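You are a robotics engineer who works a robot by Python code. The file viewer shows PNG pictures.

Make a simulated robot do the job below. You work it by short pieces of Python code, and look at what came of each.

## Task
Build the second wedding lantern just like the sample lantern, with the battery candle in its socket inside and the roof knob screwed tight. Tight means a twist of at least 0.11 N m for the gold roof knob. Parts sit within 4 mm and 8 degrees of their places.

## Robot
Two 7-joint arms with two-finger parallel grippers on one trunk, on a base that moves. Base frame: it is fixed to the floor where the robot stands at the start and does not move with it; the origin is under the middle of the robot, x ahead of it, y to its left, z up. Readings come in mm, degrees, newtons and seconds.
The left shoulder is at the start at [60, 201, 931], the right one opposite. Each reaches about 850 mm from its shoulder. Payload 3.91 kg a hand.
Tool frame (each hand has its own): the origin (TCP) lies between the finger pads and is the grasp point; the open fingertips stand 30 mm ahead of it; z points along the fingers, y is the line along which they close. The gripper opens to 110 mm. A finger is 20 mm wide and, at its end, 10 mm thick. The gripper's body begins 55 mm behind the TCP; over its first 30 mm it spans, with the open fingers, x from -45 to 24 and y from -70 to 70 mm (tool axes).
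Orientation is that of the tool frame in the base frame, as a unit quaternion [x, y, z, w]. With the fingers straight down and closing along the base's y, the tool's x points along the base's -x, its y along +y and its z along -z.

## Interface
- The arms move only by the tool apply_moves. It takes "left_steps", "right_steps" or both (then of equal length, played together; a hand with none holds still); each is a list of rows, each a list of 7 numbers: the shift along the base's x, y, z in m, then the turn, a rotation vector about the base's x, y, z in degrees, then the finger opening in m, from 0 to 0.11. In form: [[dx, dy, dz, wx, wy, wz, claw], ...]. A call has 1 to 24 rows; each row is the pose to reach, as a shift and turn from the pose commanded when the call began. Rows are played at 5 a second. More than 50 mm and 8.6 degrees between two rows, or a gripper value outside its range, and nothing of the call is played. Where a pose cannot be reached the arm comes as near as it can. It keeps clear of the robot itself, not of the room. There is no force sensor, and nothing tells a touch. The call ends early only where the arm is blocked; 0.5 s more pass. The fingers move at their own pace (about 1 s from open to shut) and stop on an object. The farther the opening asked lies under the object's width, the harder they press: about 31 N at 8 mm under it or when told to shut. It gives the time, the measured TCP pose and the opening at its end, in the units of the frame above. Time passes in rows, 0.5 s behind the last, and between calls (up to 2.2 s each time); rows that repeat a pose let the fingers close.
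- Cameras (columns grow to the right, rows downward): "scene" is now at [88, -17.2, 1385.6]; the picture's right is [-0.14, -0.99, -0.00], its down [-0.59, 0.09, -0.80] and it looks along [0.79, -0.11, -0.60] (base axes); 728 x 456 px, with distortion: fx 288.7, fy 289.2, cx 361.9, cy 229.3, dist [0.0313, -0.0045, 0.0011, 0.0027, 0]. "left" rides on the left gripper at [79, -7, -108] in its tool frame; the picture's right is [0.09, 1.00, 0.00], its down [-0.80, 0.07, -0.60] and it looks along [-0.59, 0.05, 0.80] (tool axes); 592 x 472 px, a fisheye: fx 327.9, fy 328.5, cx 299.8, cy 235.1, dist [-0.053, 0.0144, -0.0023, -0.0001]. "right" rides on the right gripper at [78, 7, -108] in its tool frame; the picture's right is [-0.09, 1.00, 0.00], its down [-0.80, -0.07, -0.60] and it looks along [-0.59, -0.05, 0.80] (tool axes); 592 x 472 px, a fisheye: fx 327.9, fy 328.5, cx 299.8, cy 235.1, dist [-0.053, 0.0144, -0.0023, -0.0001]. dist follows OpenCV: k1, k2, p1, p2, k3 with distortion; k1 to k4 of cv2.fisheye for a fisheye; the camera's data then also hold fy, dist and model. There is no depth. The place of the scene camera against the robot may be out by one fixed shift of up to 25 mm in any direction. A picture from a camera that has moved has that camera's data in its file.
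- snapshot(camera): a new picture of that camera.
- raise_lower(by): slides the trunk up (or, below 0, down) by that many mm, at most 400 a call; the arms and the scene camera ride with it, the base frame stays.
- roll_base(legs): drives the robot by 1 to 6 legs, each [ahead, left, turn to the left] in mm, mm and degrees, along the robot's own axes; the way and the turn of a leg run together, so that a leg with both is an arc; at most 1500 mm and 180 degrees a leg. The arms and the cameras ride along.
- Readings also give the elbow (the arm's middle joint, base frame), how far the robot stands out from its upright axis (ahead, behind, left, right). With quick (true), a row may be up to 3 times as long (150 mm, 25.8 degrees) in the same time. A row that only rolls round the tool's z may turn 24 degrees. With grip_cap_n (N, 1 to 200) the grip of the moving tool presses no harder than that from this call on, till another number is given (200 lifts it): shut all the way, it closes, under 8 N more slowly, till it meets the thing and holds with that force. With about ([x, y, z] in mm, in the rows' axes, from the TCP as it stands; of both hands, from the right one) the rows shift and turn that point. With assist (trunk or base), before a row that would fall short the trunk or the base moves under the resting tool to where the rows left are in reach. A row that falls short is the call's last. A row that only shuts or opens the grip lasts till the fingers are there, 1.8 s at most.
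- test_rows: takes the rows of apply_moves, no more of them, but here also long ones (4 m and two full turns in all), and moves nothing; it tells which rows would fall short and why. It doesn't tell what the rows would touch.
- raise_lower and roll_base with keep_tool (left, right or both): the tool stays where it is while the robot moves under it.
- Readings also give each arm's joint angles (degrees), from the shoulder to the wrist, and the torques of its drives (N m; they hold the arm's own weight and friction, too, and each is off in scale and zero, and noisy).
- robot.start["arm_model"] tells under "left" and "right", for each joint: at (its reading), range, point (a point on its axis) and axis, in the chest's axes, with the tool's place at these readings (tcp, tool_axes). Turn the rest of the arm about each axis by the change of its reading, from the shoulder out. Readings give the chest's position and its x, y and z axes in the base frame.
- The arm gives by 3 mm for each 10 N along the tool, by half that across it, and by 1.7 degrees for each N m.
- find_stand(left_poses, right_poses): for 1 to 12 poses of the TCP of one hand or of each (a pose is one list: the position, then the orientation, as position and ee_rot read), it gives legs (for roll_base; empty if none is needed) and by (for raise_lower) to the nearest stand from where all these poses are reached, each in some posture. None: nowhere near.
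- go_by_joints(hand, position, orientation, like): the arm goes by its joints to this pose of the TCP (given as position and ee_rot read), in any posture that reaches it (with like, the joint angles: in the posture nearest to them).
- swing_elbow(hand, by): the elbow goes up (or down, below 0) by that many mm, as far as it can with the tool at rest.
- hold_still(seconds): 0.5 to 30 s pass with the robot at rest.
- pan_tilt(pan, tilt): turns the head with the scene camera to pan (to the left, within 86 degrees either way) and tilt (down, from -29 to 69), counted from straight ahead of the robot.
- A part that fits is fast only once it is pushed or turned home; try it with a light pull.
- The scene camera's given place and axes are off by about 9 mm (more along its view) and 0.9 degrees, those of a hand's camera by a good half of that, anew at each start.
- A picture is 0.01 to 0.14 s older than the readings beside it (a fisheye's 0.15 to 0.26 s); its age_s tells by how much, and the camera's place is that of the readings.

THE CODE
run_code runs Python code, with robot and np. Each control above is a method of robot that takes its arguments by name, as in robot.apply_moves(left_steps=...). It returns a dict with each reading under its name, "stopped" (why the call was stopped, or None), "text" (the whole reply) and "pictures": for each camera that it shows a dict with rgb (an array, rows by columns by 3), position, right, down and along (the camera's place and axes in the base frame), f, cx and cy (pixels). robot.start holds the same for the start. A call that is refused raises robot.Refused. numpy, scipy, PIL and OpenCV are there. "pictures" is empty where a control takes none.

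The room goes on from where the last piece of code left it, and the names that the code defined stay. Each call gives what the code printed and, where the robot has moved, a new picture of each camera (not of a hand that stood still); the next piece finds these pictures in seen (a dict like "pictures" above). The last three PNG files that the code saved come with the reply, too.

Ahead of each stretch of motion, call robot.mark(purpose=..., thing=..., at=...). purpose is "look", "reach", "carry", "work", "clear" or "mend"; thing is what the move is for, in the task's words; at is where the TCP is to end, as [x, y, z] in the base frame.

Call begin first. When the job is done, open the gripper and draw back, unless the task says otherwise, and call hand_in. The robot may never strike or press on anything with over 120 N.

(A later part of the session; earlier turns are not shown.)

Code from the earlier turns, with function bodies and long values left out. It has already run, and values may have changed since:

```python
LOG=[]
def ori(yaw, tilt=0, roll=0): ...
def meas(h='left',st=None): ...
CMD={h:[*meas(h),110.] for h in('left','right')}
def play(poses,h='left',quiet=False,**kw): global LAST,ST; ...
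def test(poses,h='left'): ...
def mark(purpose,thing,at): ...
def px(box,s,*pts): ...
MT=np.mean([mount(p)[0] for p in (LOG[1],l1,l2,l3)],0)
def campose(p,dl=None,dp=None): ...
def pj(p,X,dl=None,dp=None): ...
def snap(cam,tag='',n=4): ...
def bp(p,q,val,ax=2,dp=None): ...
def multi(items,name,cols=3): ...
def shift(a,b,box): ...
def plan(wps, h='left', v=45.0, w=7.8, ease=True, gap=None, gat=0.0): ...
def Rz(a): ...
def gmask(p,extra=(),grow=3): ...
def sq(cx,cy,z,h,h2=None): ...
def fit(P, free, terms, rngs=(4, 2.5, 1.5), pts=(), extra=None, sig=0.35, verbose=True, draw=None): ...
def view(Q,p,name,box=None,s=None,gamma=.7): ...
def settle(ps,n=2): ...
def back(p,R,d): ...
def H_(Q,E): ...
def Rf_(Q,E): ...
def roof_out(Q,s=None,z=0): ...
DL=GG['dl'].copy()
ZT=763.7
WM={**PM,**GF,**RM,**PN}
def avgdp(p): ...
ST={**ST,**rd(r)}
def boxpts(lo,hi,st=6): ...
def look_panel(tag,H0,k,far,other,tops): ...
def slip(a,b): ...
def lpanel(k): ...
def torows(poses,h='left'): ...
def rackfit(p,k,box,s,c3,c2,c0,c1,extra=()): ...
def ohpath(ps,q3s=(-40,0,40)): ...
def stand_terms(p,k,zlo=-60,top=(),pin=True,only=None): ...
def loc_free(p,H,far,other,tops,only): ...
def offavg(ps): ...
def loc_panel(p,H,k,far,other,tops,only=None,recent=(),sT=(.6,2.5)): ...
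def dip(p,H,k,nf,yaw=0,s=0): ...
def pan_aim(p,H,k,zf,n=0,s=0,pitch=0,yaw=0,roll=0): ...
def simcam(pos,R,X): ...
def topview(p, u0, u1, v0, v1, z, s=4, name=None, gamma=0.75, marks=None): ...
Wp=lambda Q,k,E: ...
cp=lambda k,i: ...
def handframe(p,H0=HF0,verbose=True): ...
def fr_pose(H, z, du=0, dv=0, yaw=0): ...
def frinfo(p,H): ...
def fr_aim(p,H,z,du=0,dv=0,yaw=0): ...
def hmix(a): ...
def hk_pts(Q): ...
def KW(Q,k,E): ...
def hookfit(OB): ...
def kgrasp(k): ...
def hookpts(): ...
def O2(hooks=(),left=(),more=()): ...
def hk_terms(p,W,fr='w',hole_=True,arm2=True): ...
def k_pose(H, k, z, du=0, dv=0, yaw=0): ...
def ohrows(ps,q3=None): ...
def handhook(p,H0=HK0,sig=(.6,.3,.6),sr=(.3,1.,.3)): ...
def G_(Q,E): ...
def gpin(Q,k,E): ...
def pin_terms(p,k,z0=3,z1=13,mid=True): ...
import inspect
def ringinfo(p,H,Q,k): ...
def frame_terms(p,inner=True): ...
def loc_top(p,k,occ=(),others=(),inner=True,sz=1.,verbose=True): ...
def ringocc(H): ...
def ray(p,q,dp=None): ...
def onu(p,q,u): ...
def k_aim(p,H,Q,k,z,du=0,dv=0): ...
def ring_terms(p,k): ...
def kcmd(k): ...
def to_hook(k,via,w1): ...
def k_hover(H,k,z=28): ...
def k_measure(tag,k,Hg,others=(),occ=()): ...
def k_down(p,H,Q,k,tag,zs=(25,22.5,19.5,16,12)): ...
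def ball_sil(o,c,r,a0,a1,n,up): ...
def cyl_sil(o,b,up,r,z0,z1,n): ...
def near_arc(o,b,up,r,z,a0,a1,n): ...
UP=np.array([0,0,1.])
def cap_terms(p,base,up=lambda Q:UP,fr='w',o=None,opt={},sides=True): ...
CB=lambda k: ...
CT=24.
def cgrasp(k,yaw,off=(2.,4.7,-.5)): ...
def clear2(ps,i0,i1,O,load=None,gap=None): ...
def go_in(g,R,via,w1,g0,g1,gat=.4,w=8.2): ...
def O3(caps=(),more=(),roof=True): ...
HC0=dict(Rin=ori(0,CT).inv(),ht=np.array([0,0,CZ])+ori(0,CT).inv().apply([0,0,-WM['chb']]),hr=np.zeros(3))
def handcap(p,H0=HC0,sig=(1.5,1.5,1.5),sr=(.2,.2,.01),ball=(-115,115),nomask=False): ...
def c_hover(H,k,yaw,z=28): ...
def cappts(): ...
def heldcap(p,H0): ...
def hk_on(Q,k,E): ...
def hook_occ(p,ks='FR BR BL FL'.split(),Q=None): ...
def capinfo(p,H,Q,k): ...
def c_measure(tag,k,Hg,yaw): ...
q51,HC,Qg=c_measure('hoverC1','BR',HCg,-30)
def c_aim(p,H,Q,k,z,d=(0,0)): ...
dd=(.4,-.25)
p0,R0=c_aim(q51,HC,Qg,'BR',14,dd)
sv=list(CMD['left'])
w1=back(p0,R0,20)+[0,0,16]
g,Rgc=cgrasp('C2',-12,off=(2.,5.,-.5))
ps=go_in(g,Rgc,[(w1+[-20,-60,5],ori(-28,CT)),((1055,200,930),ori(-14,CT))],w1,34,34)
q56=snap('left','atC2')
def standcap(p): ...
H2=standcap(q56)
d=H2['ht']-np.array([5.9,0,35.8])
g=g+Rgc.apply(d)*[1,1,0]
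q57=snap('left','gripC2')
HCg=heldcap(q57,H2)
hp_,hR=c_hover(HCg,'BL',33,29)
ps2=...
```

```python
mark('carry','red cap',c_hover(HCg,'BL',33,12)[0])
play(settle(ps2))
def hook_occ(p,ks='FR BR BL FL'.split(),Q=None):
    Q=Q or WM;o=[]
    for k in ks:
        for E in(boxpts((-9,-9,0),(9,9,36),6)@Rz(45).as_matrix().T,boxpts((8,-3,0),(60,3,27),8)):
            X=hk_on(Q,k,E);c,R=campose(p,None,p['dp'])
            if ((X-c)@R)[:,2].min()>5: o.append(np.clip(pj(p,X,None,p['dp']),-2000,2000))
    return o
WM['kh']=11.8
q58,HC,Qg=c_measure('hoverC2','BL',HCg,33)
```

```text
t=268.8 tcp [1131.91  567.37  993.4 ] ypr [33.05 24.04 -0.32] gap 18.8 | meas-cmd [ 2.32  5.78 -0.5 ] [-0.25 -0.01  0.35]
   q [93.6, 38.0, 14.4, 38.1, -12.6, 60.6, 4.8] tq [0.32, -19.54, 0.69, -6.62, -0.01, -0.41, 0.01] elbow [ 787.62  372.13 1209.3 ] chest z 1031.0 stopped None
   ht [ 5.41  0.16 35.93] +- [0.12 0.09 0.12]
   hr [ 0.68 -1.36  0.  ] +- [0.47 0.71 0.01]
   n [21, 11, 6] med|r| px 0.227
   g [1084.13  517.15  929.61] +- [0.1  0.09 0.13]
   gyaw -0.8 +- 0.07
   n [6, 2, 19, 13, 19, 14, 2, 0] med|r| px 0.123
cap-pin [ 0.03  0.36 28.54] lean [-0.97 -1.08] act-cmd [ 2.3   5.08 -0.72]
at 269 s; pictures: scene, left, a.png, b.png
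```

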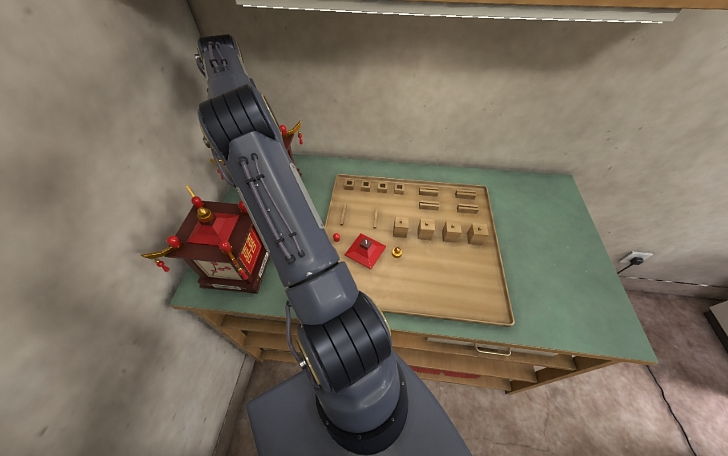

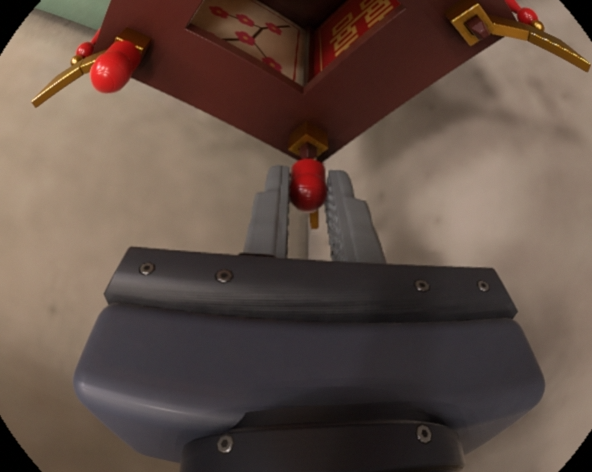

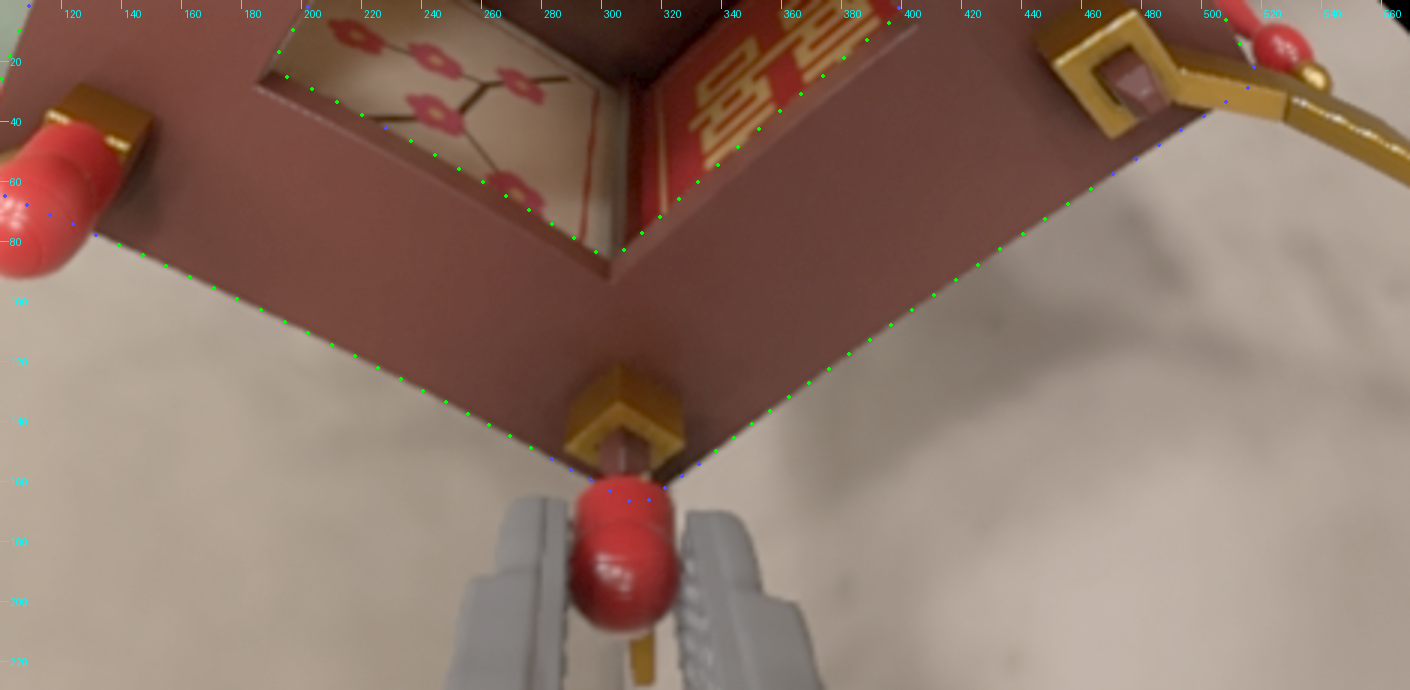

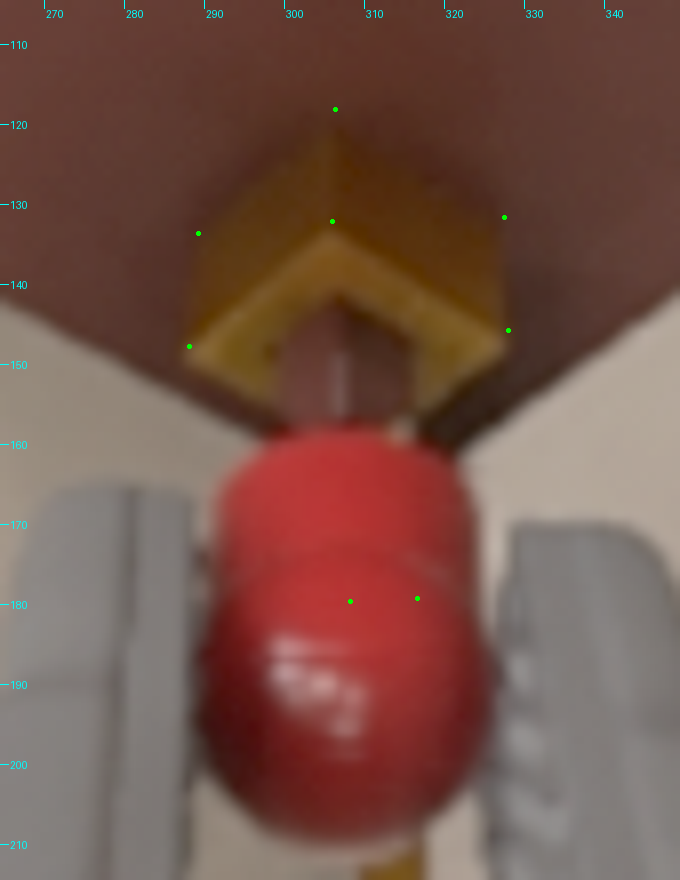

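```python
def c_press(p,H,Q,k,yaw,tag):
    u=np.array([np.cos(np.radians(yaw)),np.sin(np.radians(yaw))]);rad=np.array([.87,.5]);A=lambda z,e=0:(*c_aim(p,H,Q,k,z,u*.4+rad*e),0.)
    play([A(z) for z in(25,22,19,16.5)],quiet=True);d=meas()[0]-CMD['left'][0];t0=ST['left_joint torques'][1];print('on pin',d,t0)
    if d[2]>2.6: return None
    mark('work','red cap',A(14)[0])
    play([A(13),A(8,.8),A(2.5,1.8),A(2.5,1.8)],quiet=True);print('press',meas()[0]-CMD['left'][0],ST['left_joint torques'][1],meas()[0])
    a=snap('left','press'+tag);a['dp']=avgdp(a)
    play([A(10,.5),A(17.5),A(17.5)],quiet=True);print('pull',meas()[0]-CMD['left'][0],ST['left_joint torques'][1],meas()[0])
    b=snap('left','pull'+tag);b['dp']=avgdp(b)
    print('ring',shift(a,b,(284,132,328,156)),'cap',shift(a,b,(288,185,328,213)))
    multi([(a,(275,125,340,215),8),(b,(275,125,340,215),8)],'a.png',2);return A(14)
rel=c_press(q58,HC,Qg,'BL',33,'C2')
```

```text
on pin [2.94 4.69 0.81] -20.48
press [ 1.88  4.37 10.01] -9.87 [1133.69  567.11  978.  ]
pull [ 2.51  5.6  -1.69] -22.67 [1132.76  567.44  981.3 ]
ring [0.03 0.64] cap [-0.02  0.03]
at 272 s; pictures: scene, left, a.png
```

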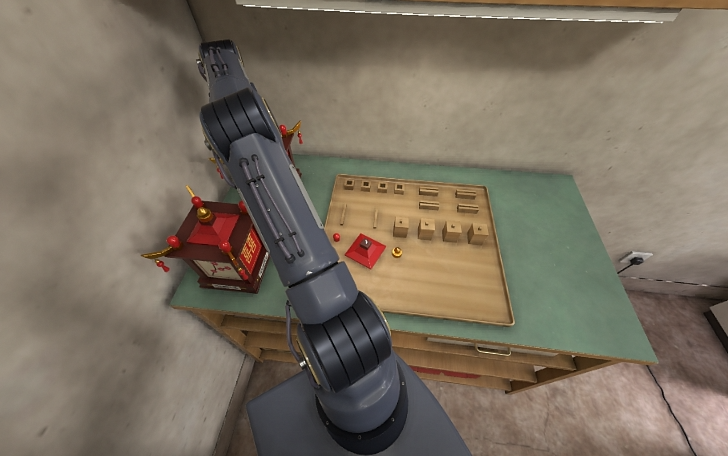

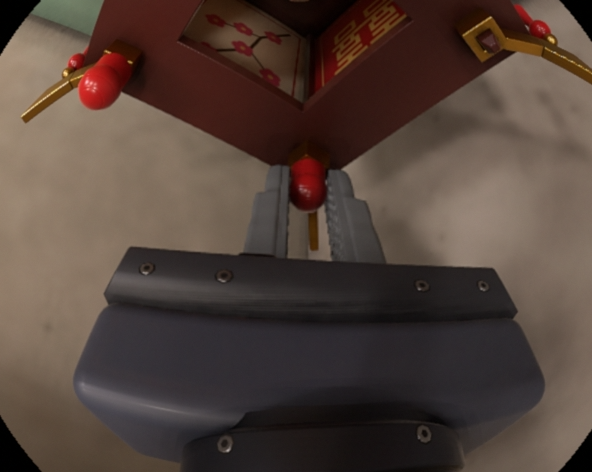

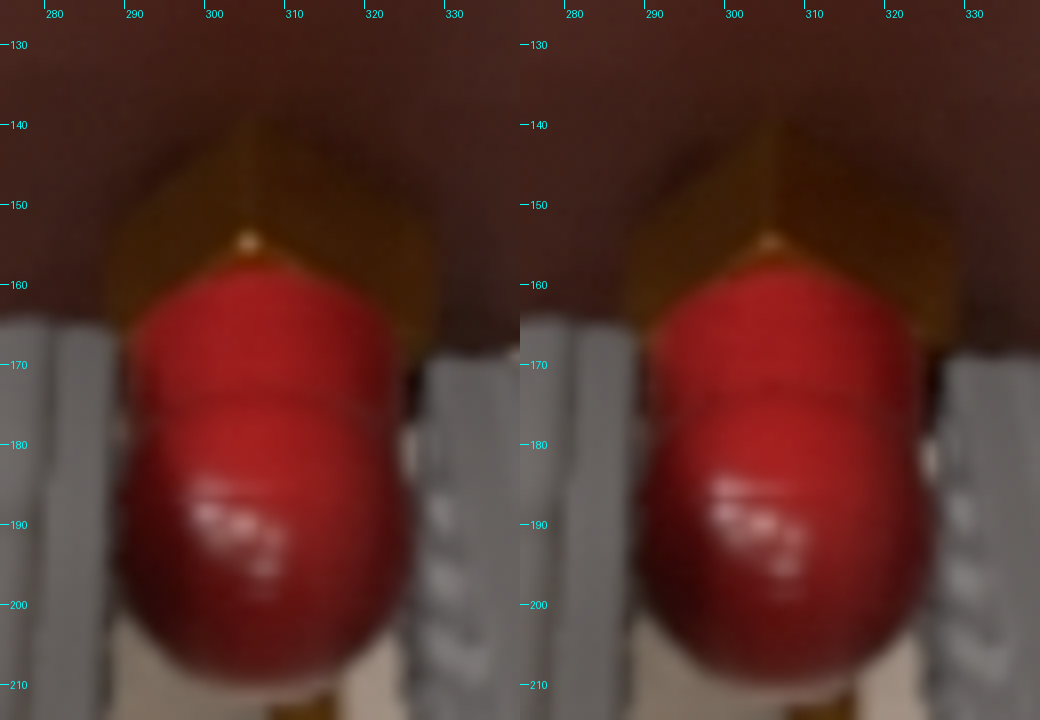

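```python
L={p['tag']:p for p in LOG};a,b=L['pressC2'],L['pullC2']
for n,bx in(('white print',(205,5,285,70)),('red print',(315,10,380,65)),('frame edge l',(150,100,250,165)),('BR cap',(75,50,140,115)),('FL ring',(455,12,510,65)),('table edge',(20,0,95,45))):
    try: print(n,shift(a,b,bx))
    except Exception as e: print(n,'fail')
multi([(a,(60,0,420,130),2.7),(b,(60,0,420,130),2.7)],'a.png',1)
for t in L:
    p=L[t]
    if p['cam']=='left' and 'dp' in p:
        q=pj(p,np.array([[890,285,778],[830,280,778]]),None,p['dp']);c,R=campose(p,None,p['dp'])
        if ((q[:,1]>5)&(q[:,1]<245)&(q[:,0]>10)&(q[:,0]<580)).all(): print(t,q.round().tolist(),int(np.linalg.norm(c-[860,282,778])))
```

```text
white print [0.9  1.44]
red print [-0.77  0.53]
frame edge l [-0.35 -1.3 ]
BR cap [ 2.27 -3.44]
FL ring [-2.28 -2.1 ]
table edge [-0.02  0.31]
prePost2 [[63.0, 16.0], [25.0, 34.0]] 361
hoverPost4 [[177.0, 227.0], [135.0, 228.0]] 414
startPost4 [[177.0, 233.0], [135.0, 233.0]] 406
pressPost4 [[172.0, 244.0], [129.0, 244.0]] 394
stand2 [[88.0, 20.0], [56.0, 44.0]] 418
hoverK4 [[316.0, 183.0], [286.0, 202.0]] 454
downK4 [[316.0, 196.0], [284.0, 215.0]] 438
at 272 s; pictures: a.png
```

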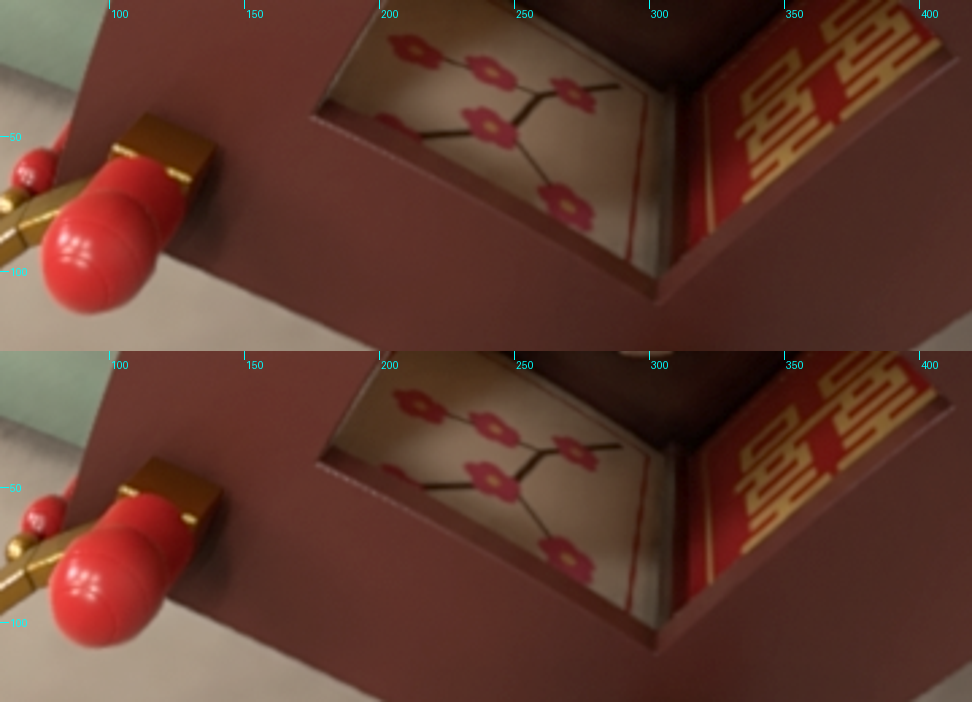

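```python
multi([(L['hoverPost4'],(110,200,200,250),7),(L['stand2'],(30,0,120,70),7),(L['prePost2'],(0,0,90,60),7),(L['hoverFrame'],(0,0,90,130),4)],'a.png',2)
```

```text
at 272 s; pictures: a.png
```

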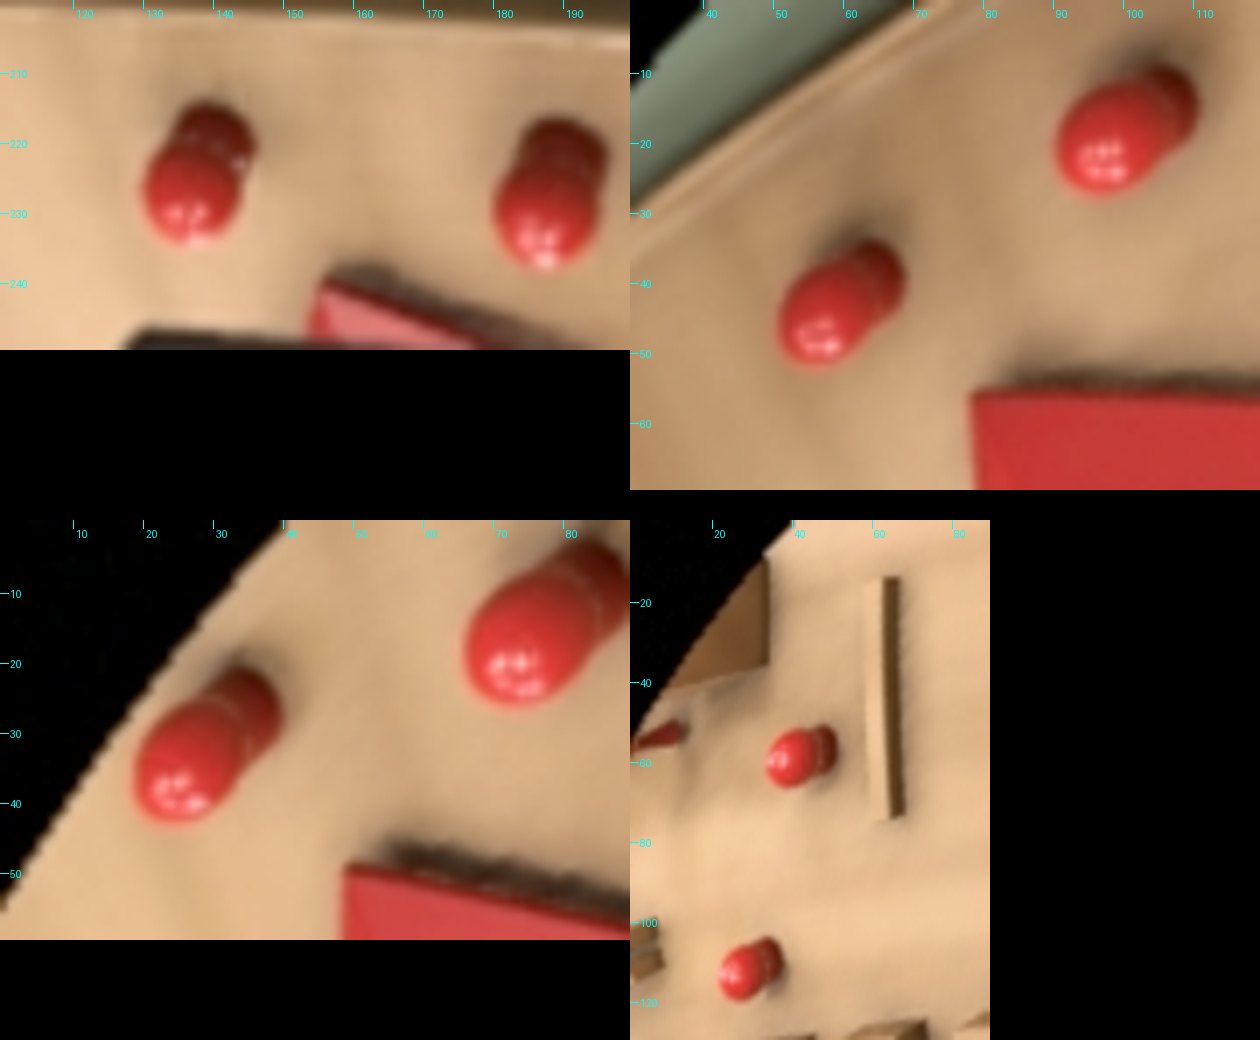

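```python
PS=[L[t] for t in('hoverPost4','stand2','prePost2')]
for p,qs in zip(PS,(((187.6,230),(136.7,227)),((97.7,19.3),(57.3,44)),((75,17),(26.5,34)))): print(bp(p,qs,ZT+14.3,dp=p['dp']).round(1).tolist())
WM['C3'],WM['C4']=bp(PS[1],((97.7,19.3),(57.3,44)),ZT+14.3,dp=PS[1]['dp'])[:,:2]
for p in PS: p['occ']=[];p['msk']=gmask(p,grow=1)
dps={'dp:'+p['tag']:p['dp'] for p in PS}
Q=fit({**WM,**dps},{'C3':3.,'C4':3.,**{k:[.6,.6,.6,.1,.1,.1] for k in dps}},sum([cap_terms(p,CB(k)) for p in PS for k in('C3','C4')],[]),rngs=(4,2.5,1.5))
WM['C3'],WM['C4']=Q['C3'],Q['C4']
p0,R0,_=rel
sv=list(CMD['left']);CMD['left']=[p0,R0,34.]
w1=back(p0,R0,20)+[0,0,16]
g,Rgc=cgrasp('C3',25,off=(2.,4.7,-.5));print(g)
ps=go_in(g,Rgc,[(w1+[-40,-45,3],ori(32,CT)),((985,400,1000),ori(28,CT)),((900,300,930),ori(25,CT))],w1,34,34)
clear2(ps,2,None,O3(('BR','BL')));ohrows(ps,15);CMD['left']=sv;r=test(ps)
print([np.round(x[0]-g).tolist() for x in ps[-6:]])
```

```text
[[903.7, 281.7, 778.0], [833.1, 281.8, 778.0]]
[[902.1, 279.5, 778.0], [832.2, 279.4, 778.0]]
[[903.1, 279.5, 778.0], [832.7, 279.8, 778.0]]
   C3 [902.67 279.94] +- [0.5  0.48]
   C4 [831.77 279.62] +- [0.59 0.52]
   dp:hoverPost4 [ 0.84 -0.47  2.17 -0.11  0.05  0.01] +- [0.47 0.51 0.48 0.09 0.09 0.09]
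   dp:stand2 [-0.9  -2.28 -0.23  0.17  0.03  0.08] +- [0.49 0.48 0.53 0.09 0.08 0.08]
   dp:prePost2 [ 0.55  1.    0.06  0.03 -0.06  0.03] +- [0.47 0.47 0.5  0.09 0.08 0.08]
   n [22, 11, 6, 22, 11, 6, 22, 11, 6, 22, 11, 6, 22, 7, 6, 13, 11, 3] med|r| px 0.172
[892.38 271.37 799.05]
clearance {'hand': (7.5, 'row', 13, 'obst', 48), 'fingers': (0.0, 'row', 12, 'obst', 46)}
[100, 80, 73, 81, 101, 126, 152, 182, 215, 248, 281, 297, 277, 264, 258, 255] ik err 0.0
16 rows: every row is in reach
[[-12.0, 5.0, 104.0], [-26.0, -12.0, 69.0], [-13.0, -6.0, 31.0], [-5.0, -2.0, 13.0], [-1.0, -1.0, 4.0], [0.0, 0.0, 0.0]]
at 272 s; pictures: scene
```

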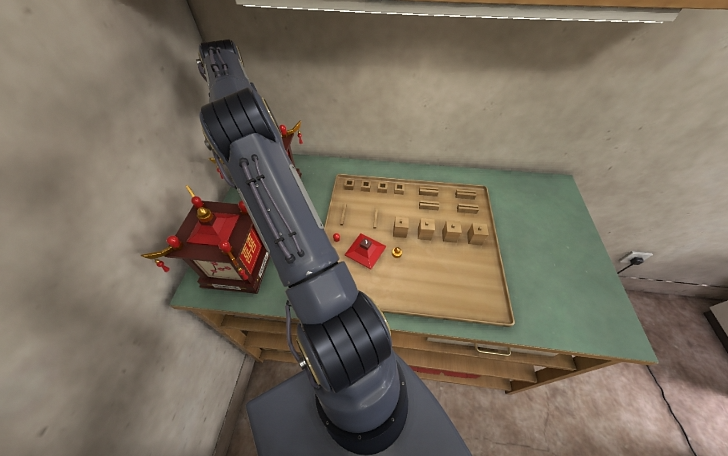

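```python
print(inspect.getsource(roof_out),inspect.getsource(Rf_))
it=[]
for t,bx in(('stand2',(60,40,170,150)),('prePost2',(20,40,140,160)),('atC1',(0,0,130,200))): it.append((L[t],bx,5))
multi(it,'a.png',3)
```

```text
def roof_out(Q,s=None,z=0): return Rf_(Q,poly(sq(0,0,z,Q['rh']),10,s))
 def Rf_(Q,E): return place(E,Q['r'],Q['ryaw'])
at 272 s; pictures: a.png
```

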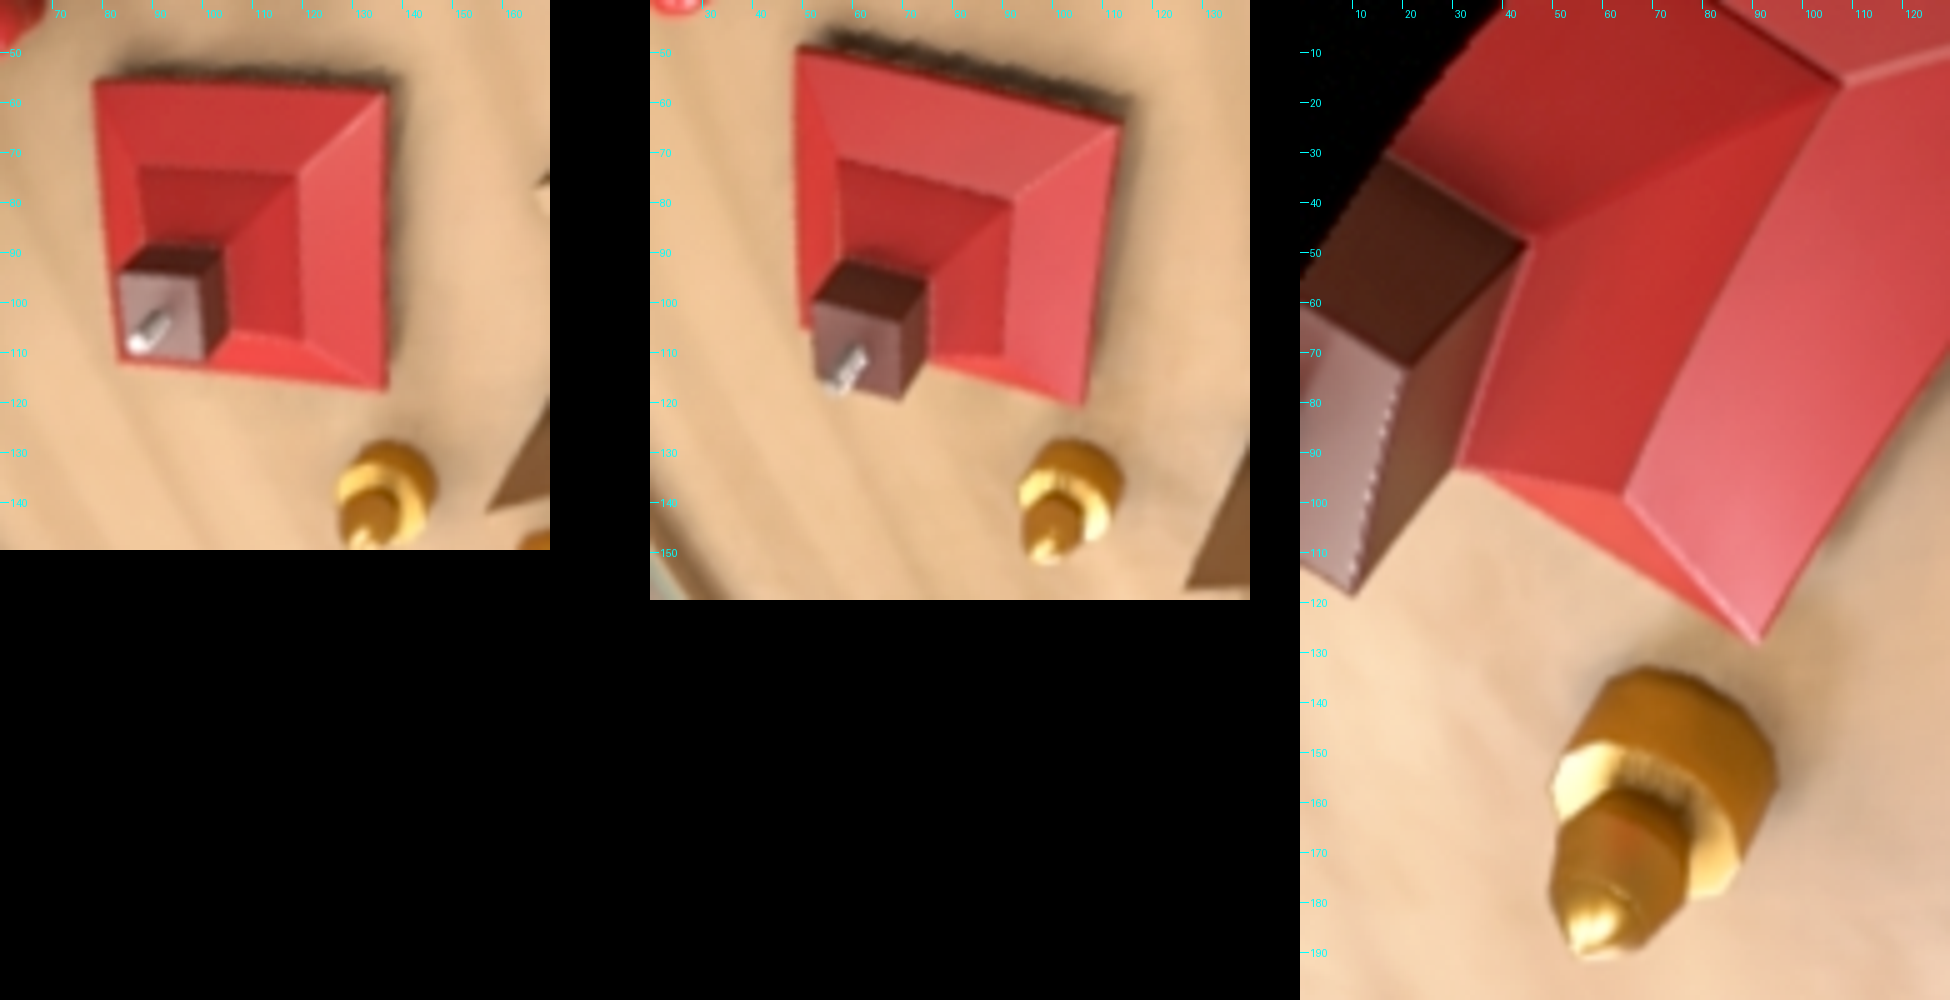

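```python
WM.update(rm=25.,rzm=8.,rb=11.,rzb=28.,rzt=42.,rzs=56.)
def rpt(Q,n,i):
    h,z={'e':(Q['rh'],0),'m':(Q['rm'],Q['rzm']),'b':(Q['rb'],Q['rzb']),'t':(Q['rb'],Q['rzt']),'s':(0,Q['rzs'])}[n];return sq(0,0,z,h)[i]
ROBS=[(L['stand2'],(60,40),5,dict(e2=(388,93),e3=(94,80),e1=(388,392),e0=(119,362),m2=(298,176),m3=(137,166),m1=(303,341),b2=(223,249),b3=(141,246),b1=(229,329),t2=(198,274),t3=(119,272),t1=(205,361),s0=(138,342))),
(L['prePost2'],(20,40),5,dict(e2=(473,121),e3=(147,46),e1=(435,407),m2=(363,201),m3=(188,156),b2=(279,278),b3=(197,257),t2=(251,320),t3=(163,295),t1=(251,402),s0=(190,383))),
(L['atC1'],(0,0),5,dict(e1=(458,643),m2=(543,85),m1=(323,495),b2=(229,242),b1=(155,467),t2=(107,369),t1=(53,599)))]
pp=[(p,(lambda Q,n=n:Rf_(Q,rpt(Q,n[0],int(n[1])))),'w',px(b,s,c)[0],.4) for p,b,s,D in ROBS for n,c in D.items()]
dps={'dp:'+o[0]['tag']:o[0]['dp'] for o in ROBS}
Q=fit({**WM,**dps},{'r':[2,2,2],'ryaw':2,'rh':1,'rm':5,'rzm':6,'rb':3,'rzb':10,'rzt':10,'rzs':10,**{k:[.7,.7,.7,.12,.12,.12] for k in dps}},[],pts=pp,rngs=(1,1))
for k in('r','ryaw','rh','rm','rzm','rb','rzb','rzt','rzs'): WM[k]=Q[k]
def roofboxes():
    O=[]
    for x in np.arange(-42,43,7.):
        for y in np.arange(-42,43,7.):
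            m=max(abs(x),abs(y));z=np.interp(m-3.5,[2,2.1,WM['rb'],WM['rb']+.1,WM['rm'],43],[WM['rzs'],WM['rzt'],WM['rzt'],WM['rzb'],WM['rzm'],1]);c=Rf_(WM,np.array([x,y,z]))
            if (m in(0,7,14,28,42)): O.append((np.r_[c[:2]-3,760],np.r_[c[:2]+3,c[2]]))
    return O
RB=roofboxes()
CMD['left']=[p0,R0,34.]
for yw in(-10,-25):
    g,Rgc=cgrasp('C3',yw,off=(2.,4.7,-.5))
    ps=go_in(g,Rgc,[(w1+[-40,-45,3],ori(30,CT)),((985,400,1000),ori(12,CT)),((900,310,930),ori(yw+4,CT))],w1,34,32)
    clear2(ps,2,None,O3(('BR','BL'),RB+[((821,269,760),(842,290,789))],False))
CMD['left']=sv
```

```text
r [869.26 193.23 772.38] +- [0.83 0.66 0.93]
   ryaw -25.94 +- 0.18
   rh 42.69 +- 0.22
   rm 23.5 +- 0.18
   rzm 9.54 +- 0.3
   rb 11.66 +- 0.12
   rzb 25.63 +- 0.3
   rzt 39.49 +- 0.32
   rzs 49.55 +- 0.57
   dp:stand2 [-1.28 -2.18 -0.98  0.14  0.01  0.08] +- [0.59 0.56 0.63 0.11 0.09 0.1 ]
   dp:prePost2 [ 0.51  1.05 -0.08  0.03 -0.01  0.02] +- [0.59 0.57 0.6  0.11 0.1  0.1 ]
   dp:atC1 [ 0.51 -0.71 -0.93  0.03 -0.05  0.09] +- [0.54 0.51 0.57 0.11 0.11 0.11]
   n [] med|r| px 0.148
clearance {'hand': (33.9, 'row', 13, 'obst', 66), 'fingers': (10.7, 'row', 4, 'obst', 147)}
clearance {'hand': (33.8, 'row', 8, 'obst', 18), 'fingers': (10.3, 'row', 4, 'obst', 147)}
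at 272 s; pictures: none, as the robot has not moved
```

```python
CMD['left']=[p0,R0,34.]
g,Rgc=cgrasp('C3',-10,off=(2.,4.7,-.5))
ps=go_in(g,Rgc,[(w1+[-40,-45,3],ori(30,CT)),((985,400,1004),ori(12,CT)),((900,310,930),ori(-6,CT))],w1,34,32)
CMD['left']=sv;r=test(ps);assert 'every row' in r['text']
mark('clear','red cap',w1);play([(p0,R0,0.),(p0,R0,34.)],quiet=True)
mark('reach','red cap',g);play(ps+ps[-1:])
q59=snap('left','atC3');q59['dp']=avgdp(q59);H2=standcap(q59);view(H2,q59,'a.png',box=(275,145,340,220))
```

```text
16 rows: every row is in reach
t=276.8 tcp [893.93 282.57 798.7 ] ypr [-9.98 24.01 -0.07] gap 32.6 | meas-cmd [ 2.27  5.75 -0.35] [-0.07  0.2   0.32]
   q [69.1, 19.8, -8.4, 130.3, 133.5, 14.6, -163.7] tq [-0.95, -10.75, 0.33, -0.67, 0.12, 0.49, 0.0] elbow [ 751.13  286.26 1292.  ] chest z 1031.0 stopped None
   ht [ 6.28  0.86 35.65] +- [0.12 0.07 0.21]
   n [11, 6] med|r| px 0.119
at 277 s; pictures: scene, left, a.png
```

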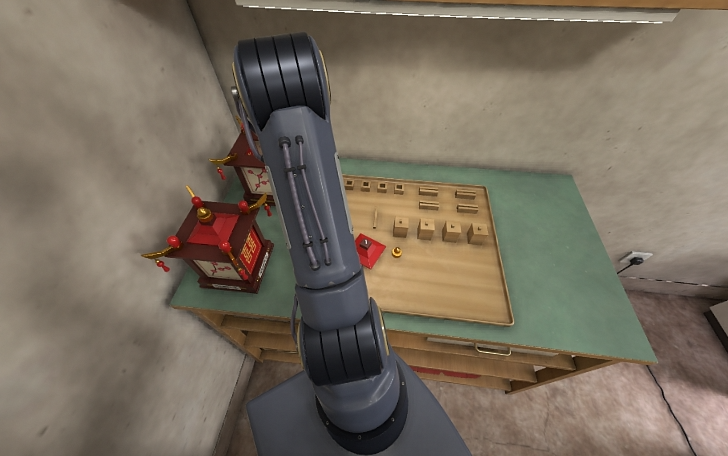

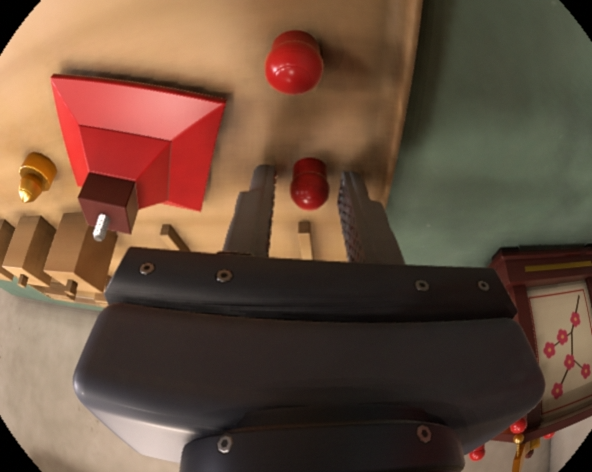

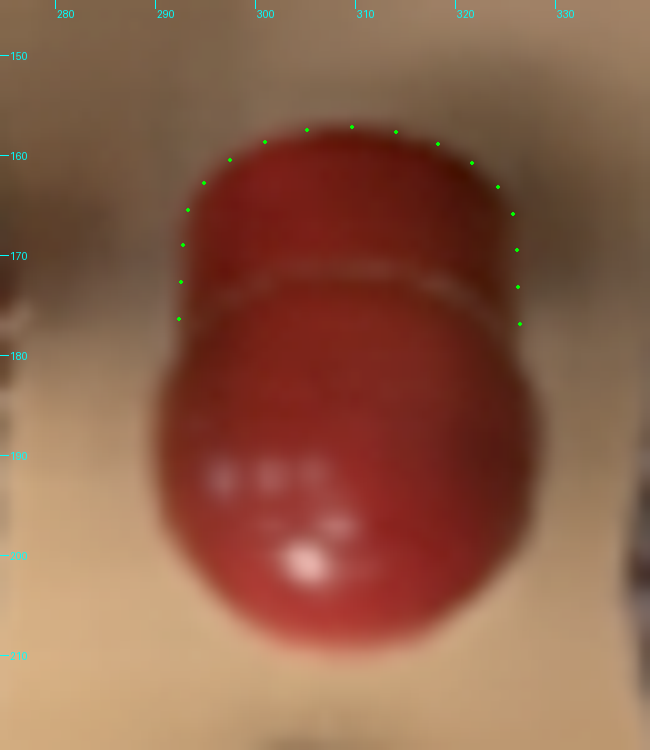

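```python
d=H2['ht']-np.array([5.9,0.1,35.8]);g=g+Rgc.apply(d)*[1,1,0];print(d)
play([(g,Rgc,32.),(g,Rgc,0.)],grip_cap_n=40,quiet=True);print(ST['left_finger_gap'])
q60=snap('left','gripC3');q60['dp']=avgdp(q60);H2['ht']=np.array([5.7,0.1,35.85]);HCg={**H2,'hr':np.zeros(3)}
hp_,hR=c_hover(HCg,'FL',5,29);print(hp_)
ps2=plan([(g+[0,0,22],Rgc),(g+[18,14,100],ori(-8,CT)),((962,420,990),ori(0,CT)),(hp_+[-14,-34,9],hR),(hp_,hR)])
clear2(ps2,1,None,O3(('BR','BL'),RB,False),H_(HCg,cappts()),gap=19);r=test(ps2)
```

```text
[ 0.38  0.76 -0.15]
18.6
[1018.74  566.59  993.97]
clearance {'hand': (30.5, 'row', 3, 'obst', 18), 'fingers': (6.4, 'row', 5, 'obst', 146), 'load': (0.0, 'row', 6, 'obst', 146)}
12 rows: every row is in reach
at 278 s; pictures: scene, left
```

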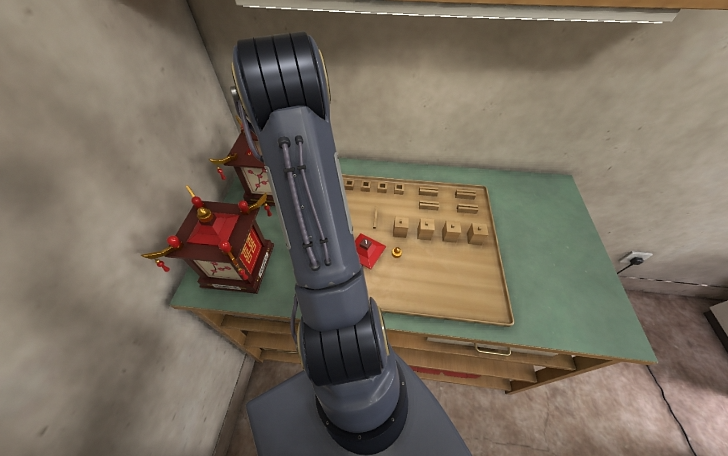

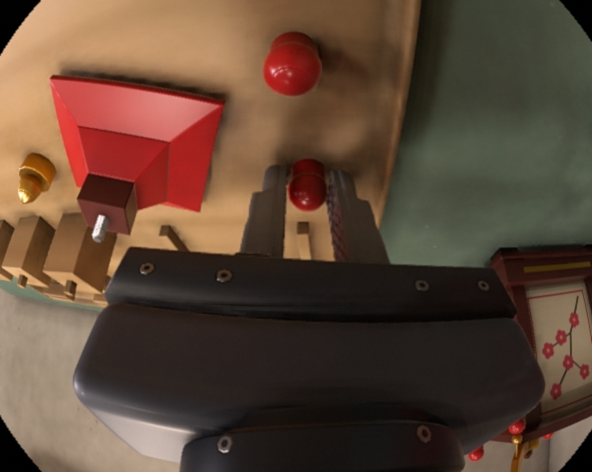

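```python
ps2=plan([(g+[0,0,22],Rgc),(g+[18,10,105],ori(-8,CT)),((945,385,1006),ori(-2,CT)),((985,490,1014),ori(3,CT)),(hp_+[-8,-20,8],hR),(hp_,hR)])
clear2(ps2,1,-2,O3(('BR','BL'),RB,False),H_(HCg,cappts()),gap=19);r=test(ps2);assert 'every row' in r['text']
```

```text
clearance {'hand': (48.0, 'row', 3, 'obst', 18), 'fingers': (26.0, 'row', 6, 'obst', 146), 'load': (19.0, 'row', 6, 'obst', 146)}
12 rows: every row is in reach
at 278 s; pictures: scene
```

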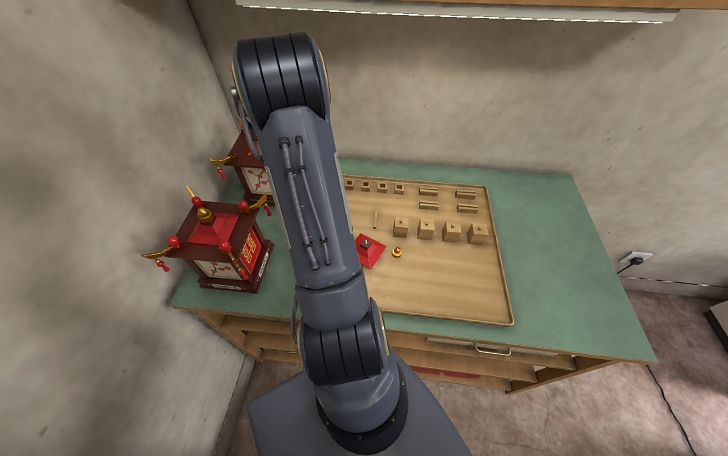

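```python
mark('carry','red cap',c_hover(HCg,'FL',5,12)[0])
play(settle(ps2))
q61,HC,Qg=c_measure('hoverC3','FL',HCg,5)
```

```text
t=281.9 tcp [1020.75  571.85  995.  ] ypr [ 4.79 24.02 -0.43] gap 18.4 | meas-cmd [2.01 5.26 1.03] [-0.43  0.14  0.09]
   q [85.3, 24.6, -26.2, 65.4, 38.6, 59.1, -57.6] tq [0.45, -17.0, -1.15, -5.96, 0.32, -0.19, 0.1] elbow [ 762.73  325.14 1271.4 ] chest z 1030.7 stopped None
   ht [ 5.9   0.19 35.94] +- [0.15 0.11 0.12]
   hr [ 0.44 -1.04 -0.  ] +- [0.52 0.74 0.01]
   n [20, 11, 4] med|r| px 0.358
   g [1085.33  516.5   930.66] +- [0.12 0.1  0.14]
   gyaw -0.82 +- 0.07
   n [12, 13, 13, 11, 4, 2, 30, 14] med|r| px 0.22
cap-pin [-1.15 -0.64 28.79] lean [-0.98 -0.09] act-cmd [2.17 4.75 0.72]
at 282 s; pictures: scene, left, a.png, b.png
```

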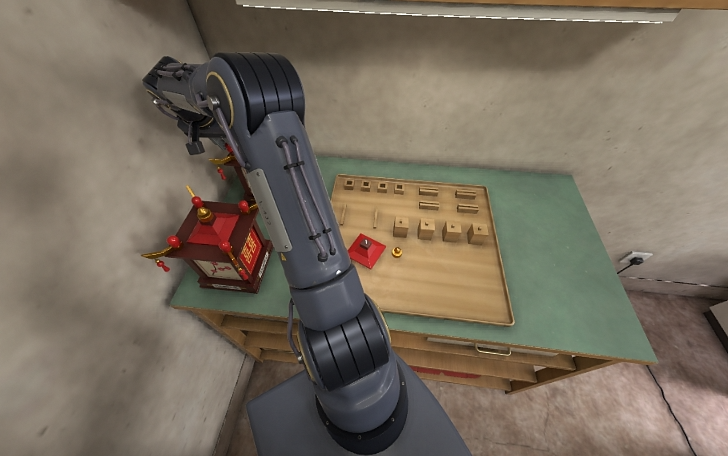

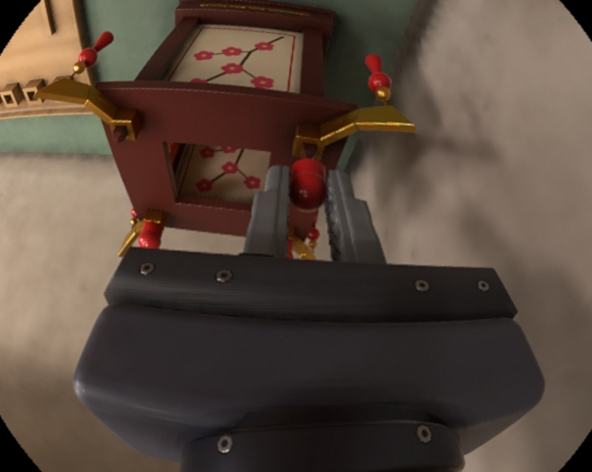

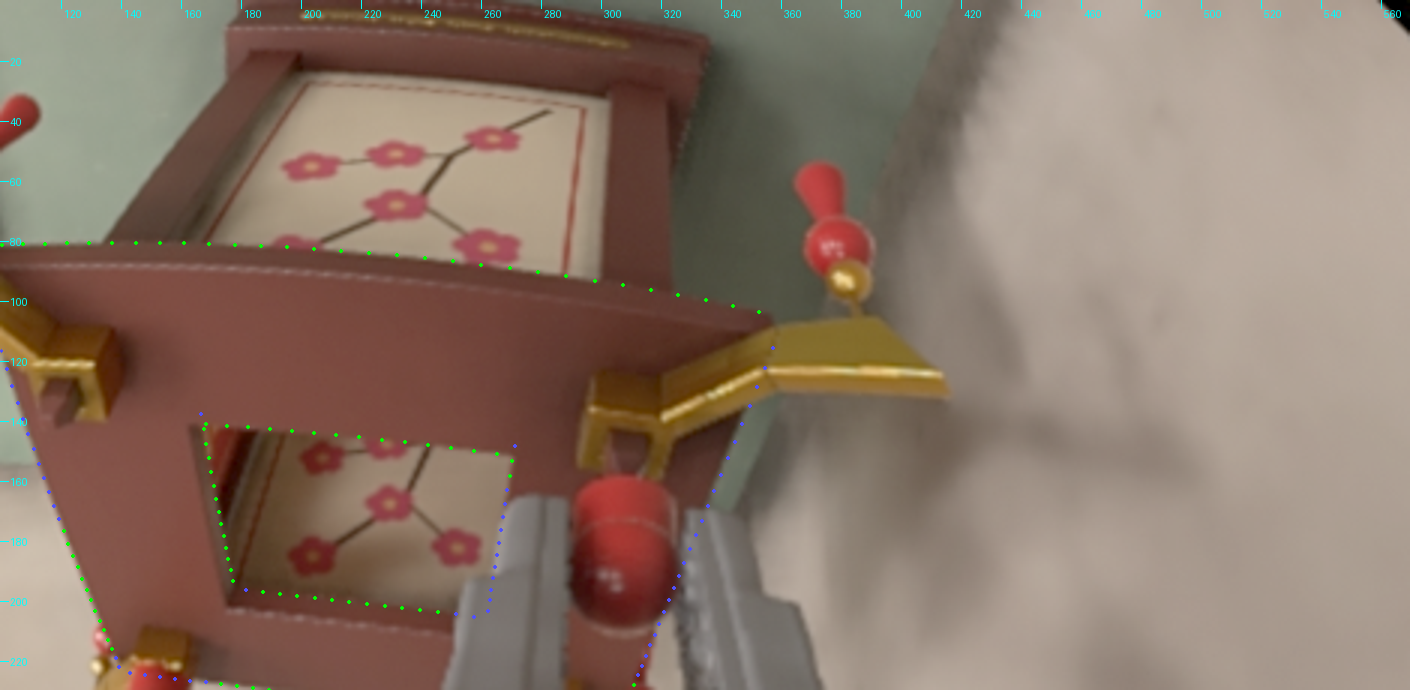

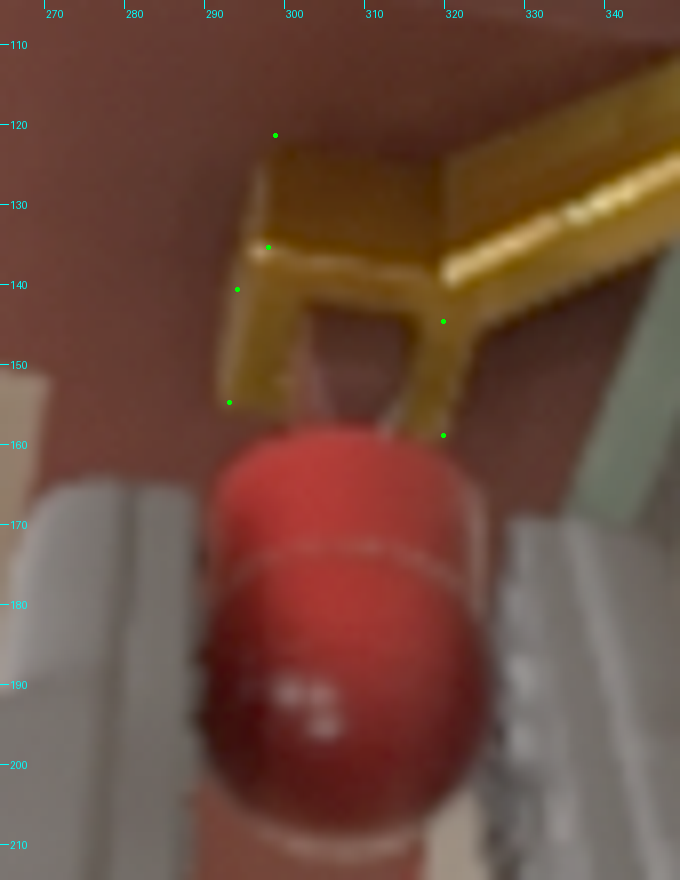

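```python
Qg['NFL']=np.array([-.3,-.1])
def c_press(p,H,Q,k,yaw,tag,seat=14.):
    u=np.array([np.cos(np.radians(yaw)),np.sin(np.radians(yaw))]);rad=np.array([.85,.53]);A=lambda z,e=0:(*c_aim(p,H,Q,k,z,u*.4+rad*e),0.)
    play([A(z) for z in(25,22,19,16.5)],quiet=True);d=meas()[0]-CMD['left'][0];t0=ST['left_joint torques'][1];print('on pin',d,t0)
    if d[2]>2.6: return None
    mark('work','red cap',A(seat)[0])
    play([A(seat-1),A(seat-5,.6),A(seat-9.5,1.2),A(seat-9.5,1.2)],quiet=True);print('press',meas()[0]-CMD['left'][0],ST['left_joint torques'][1],meas()[0])
    a=snap('left','press'+tag);a['dp']=avgdp(a)
    play([A(seat-3,.4),A(seat+2.8),A(seat+2.8)],quiet=True);print('pull',meas()[0]-CMD['left'][0],ST['left_joint torques'][1],meas()[0])
    b=snap('left','pull'+tag);b['dp']=avgdp(b)
    print('ring',shift(a,b,(284,132,328,156)),'cap',shift(a,b,(288,185,328,213)))
    multi([(a,(275,125,340,215),8),(b,(275,125,340,215),8)],'a.png',2);return A(seat)
rel=c_press(q61,HC,Qg,'FL',5,'C3',13.)
```

```text
on pin [0.95 4.59 0.13] -16.97
press [ 1.92  5.57 10.43] -7.08 [1023.19  573.01  979.2 ]
pull [2.29 4.79 0.13] -18.53 [1022.53  571.59  981.2 ]
ring [ 0.55 -0.3 ] cap [0.01 0.02]
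at 285 s; pictures: scene, left, a.png
```

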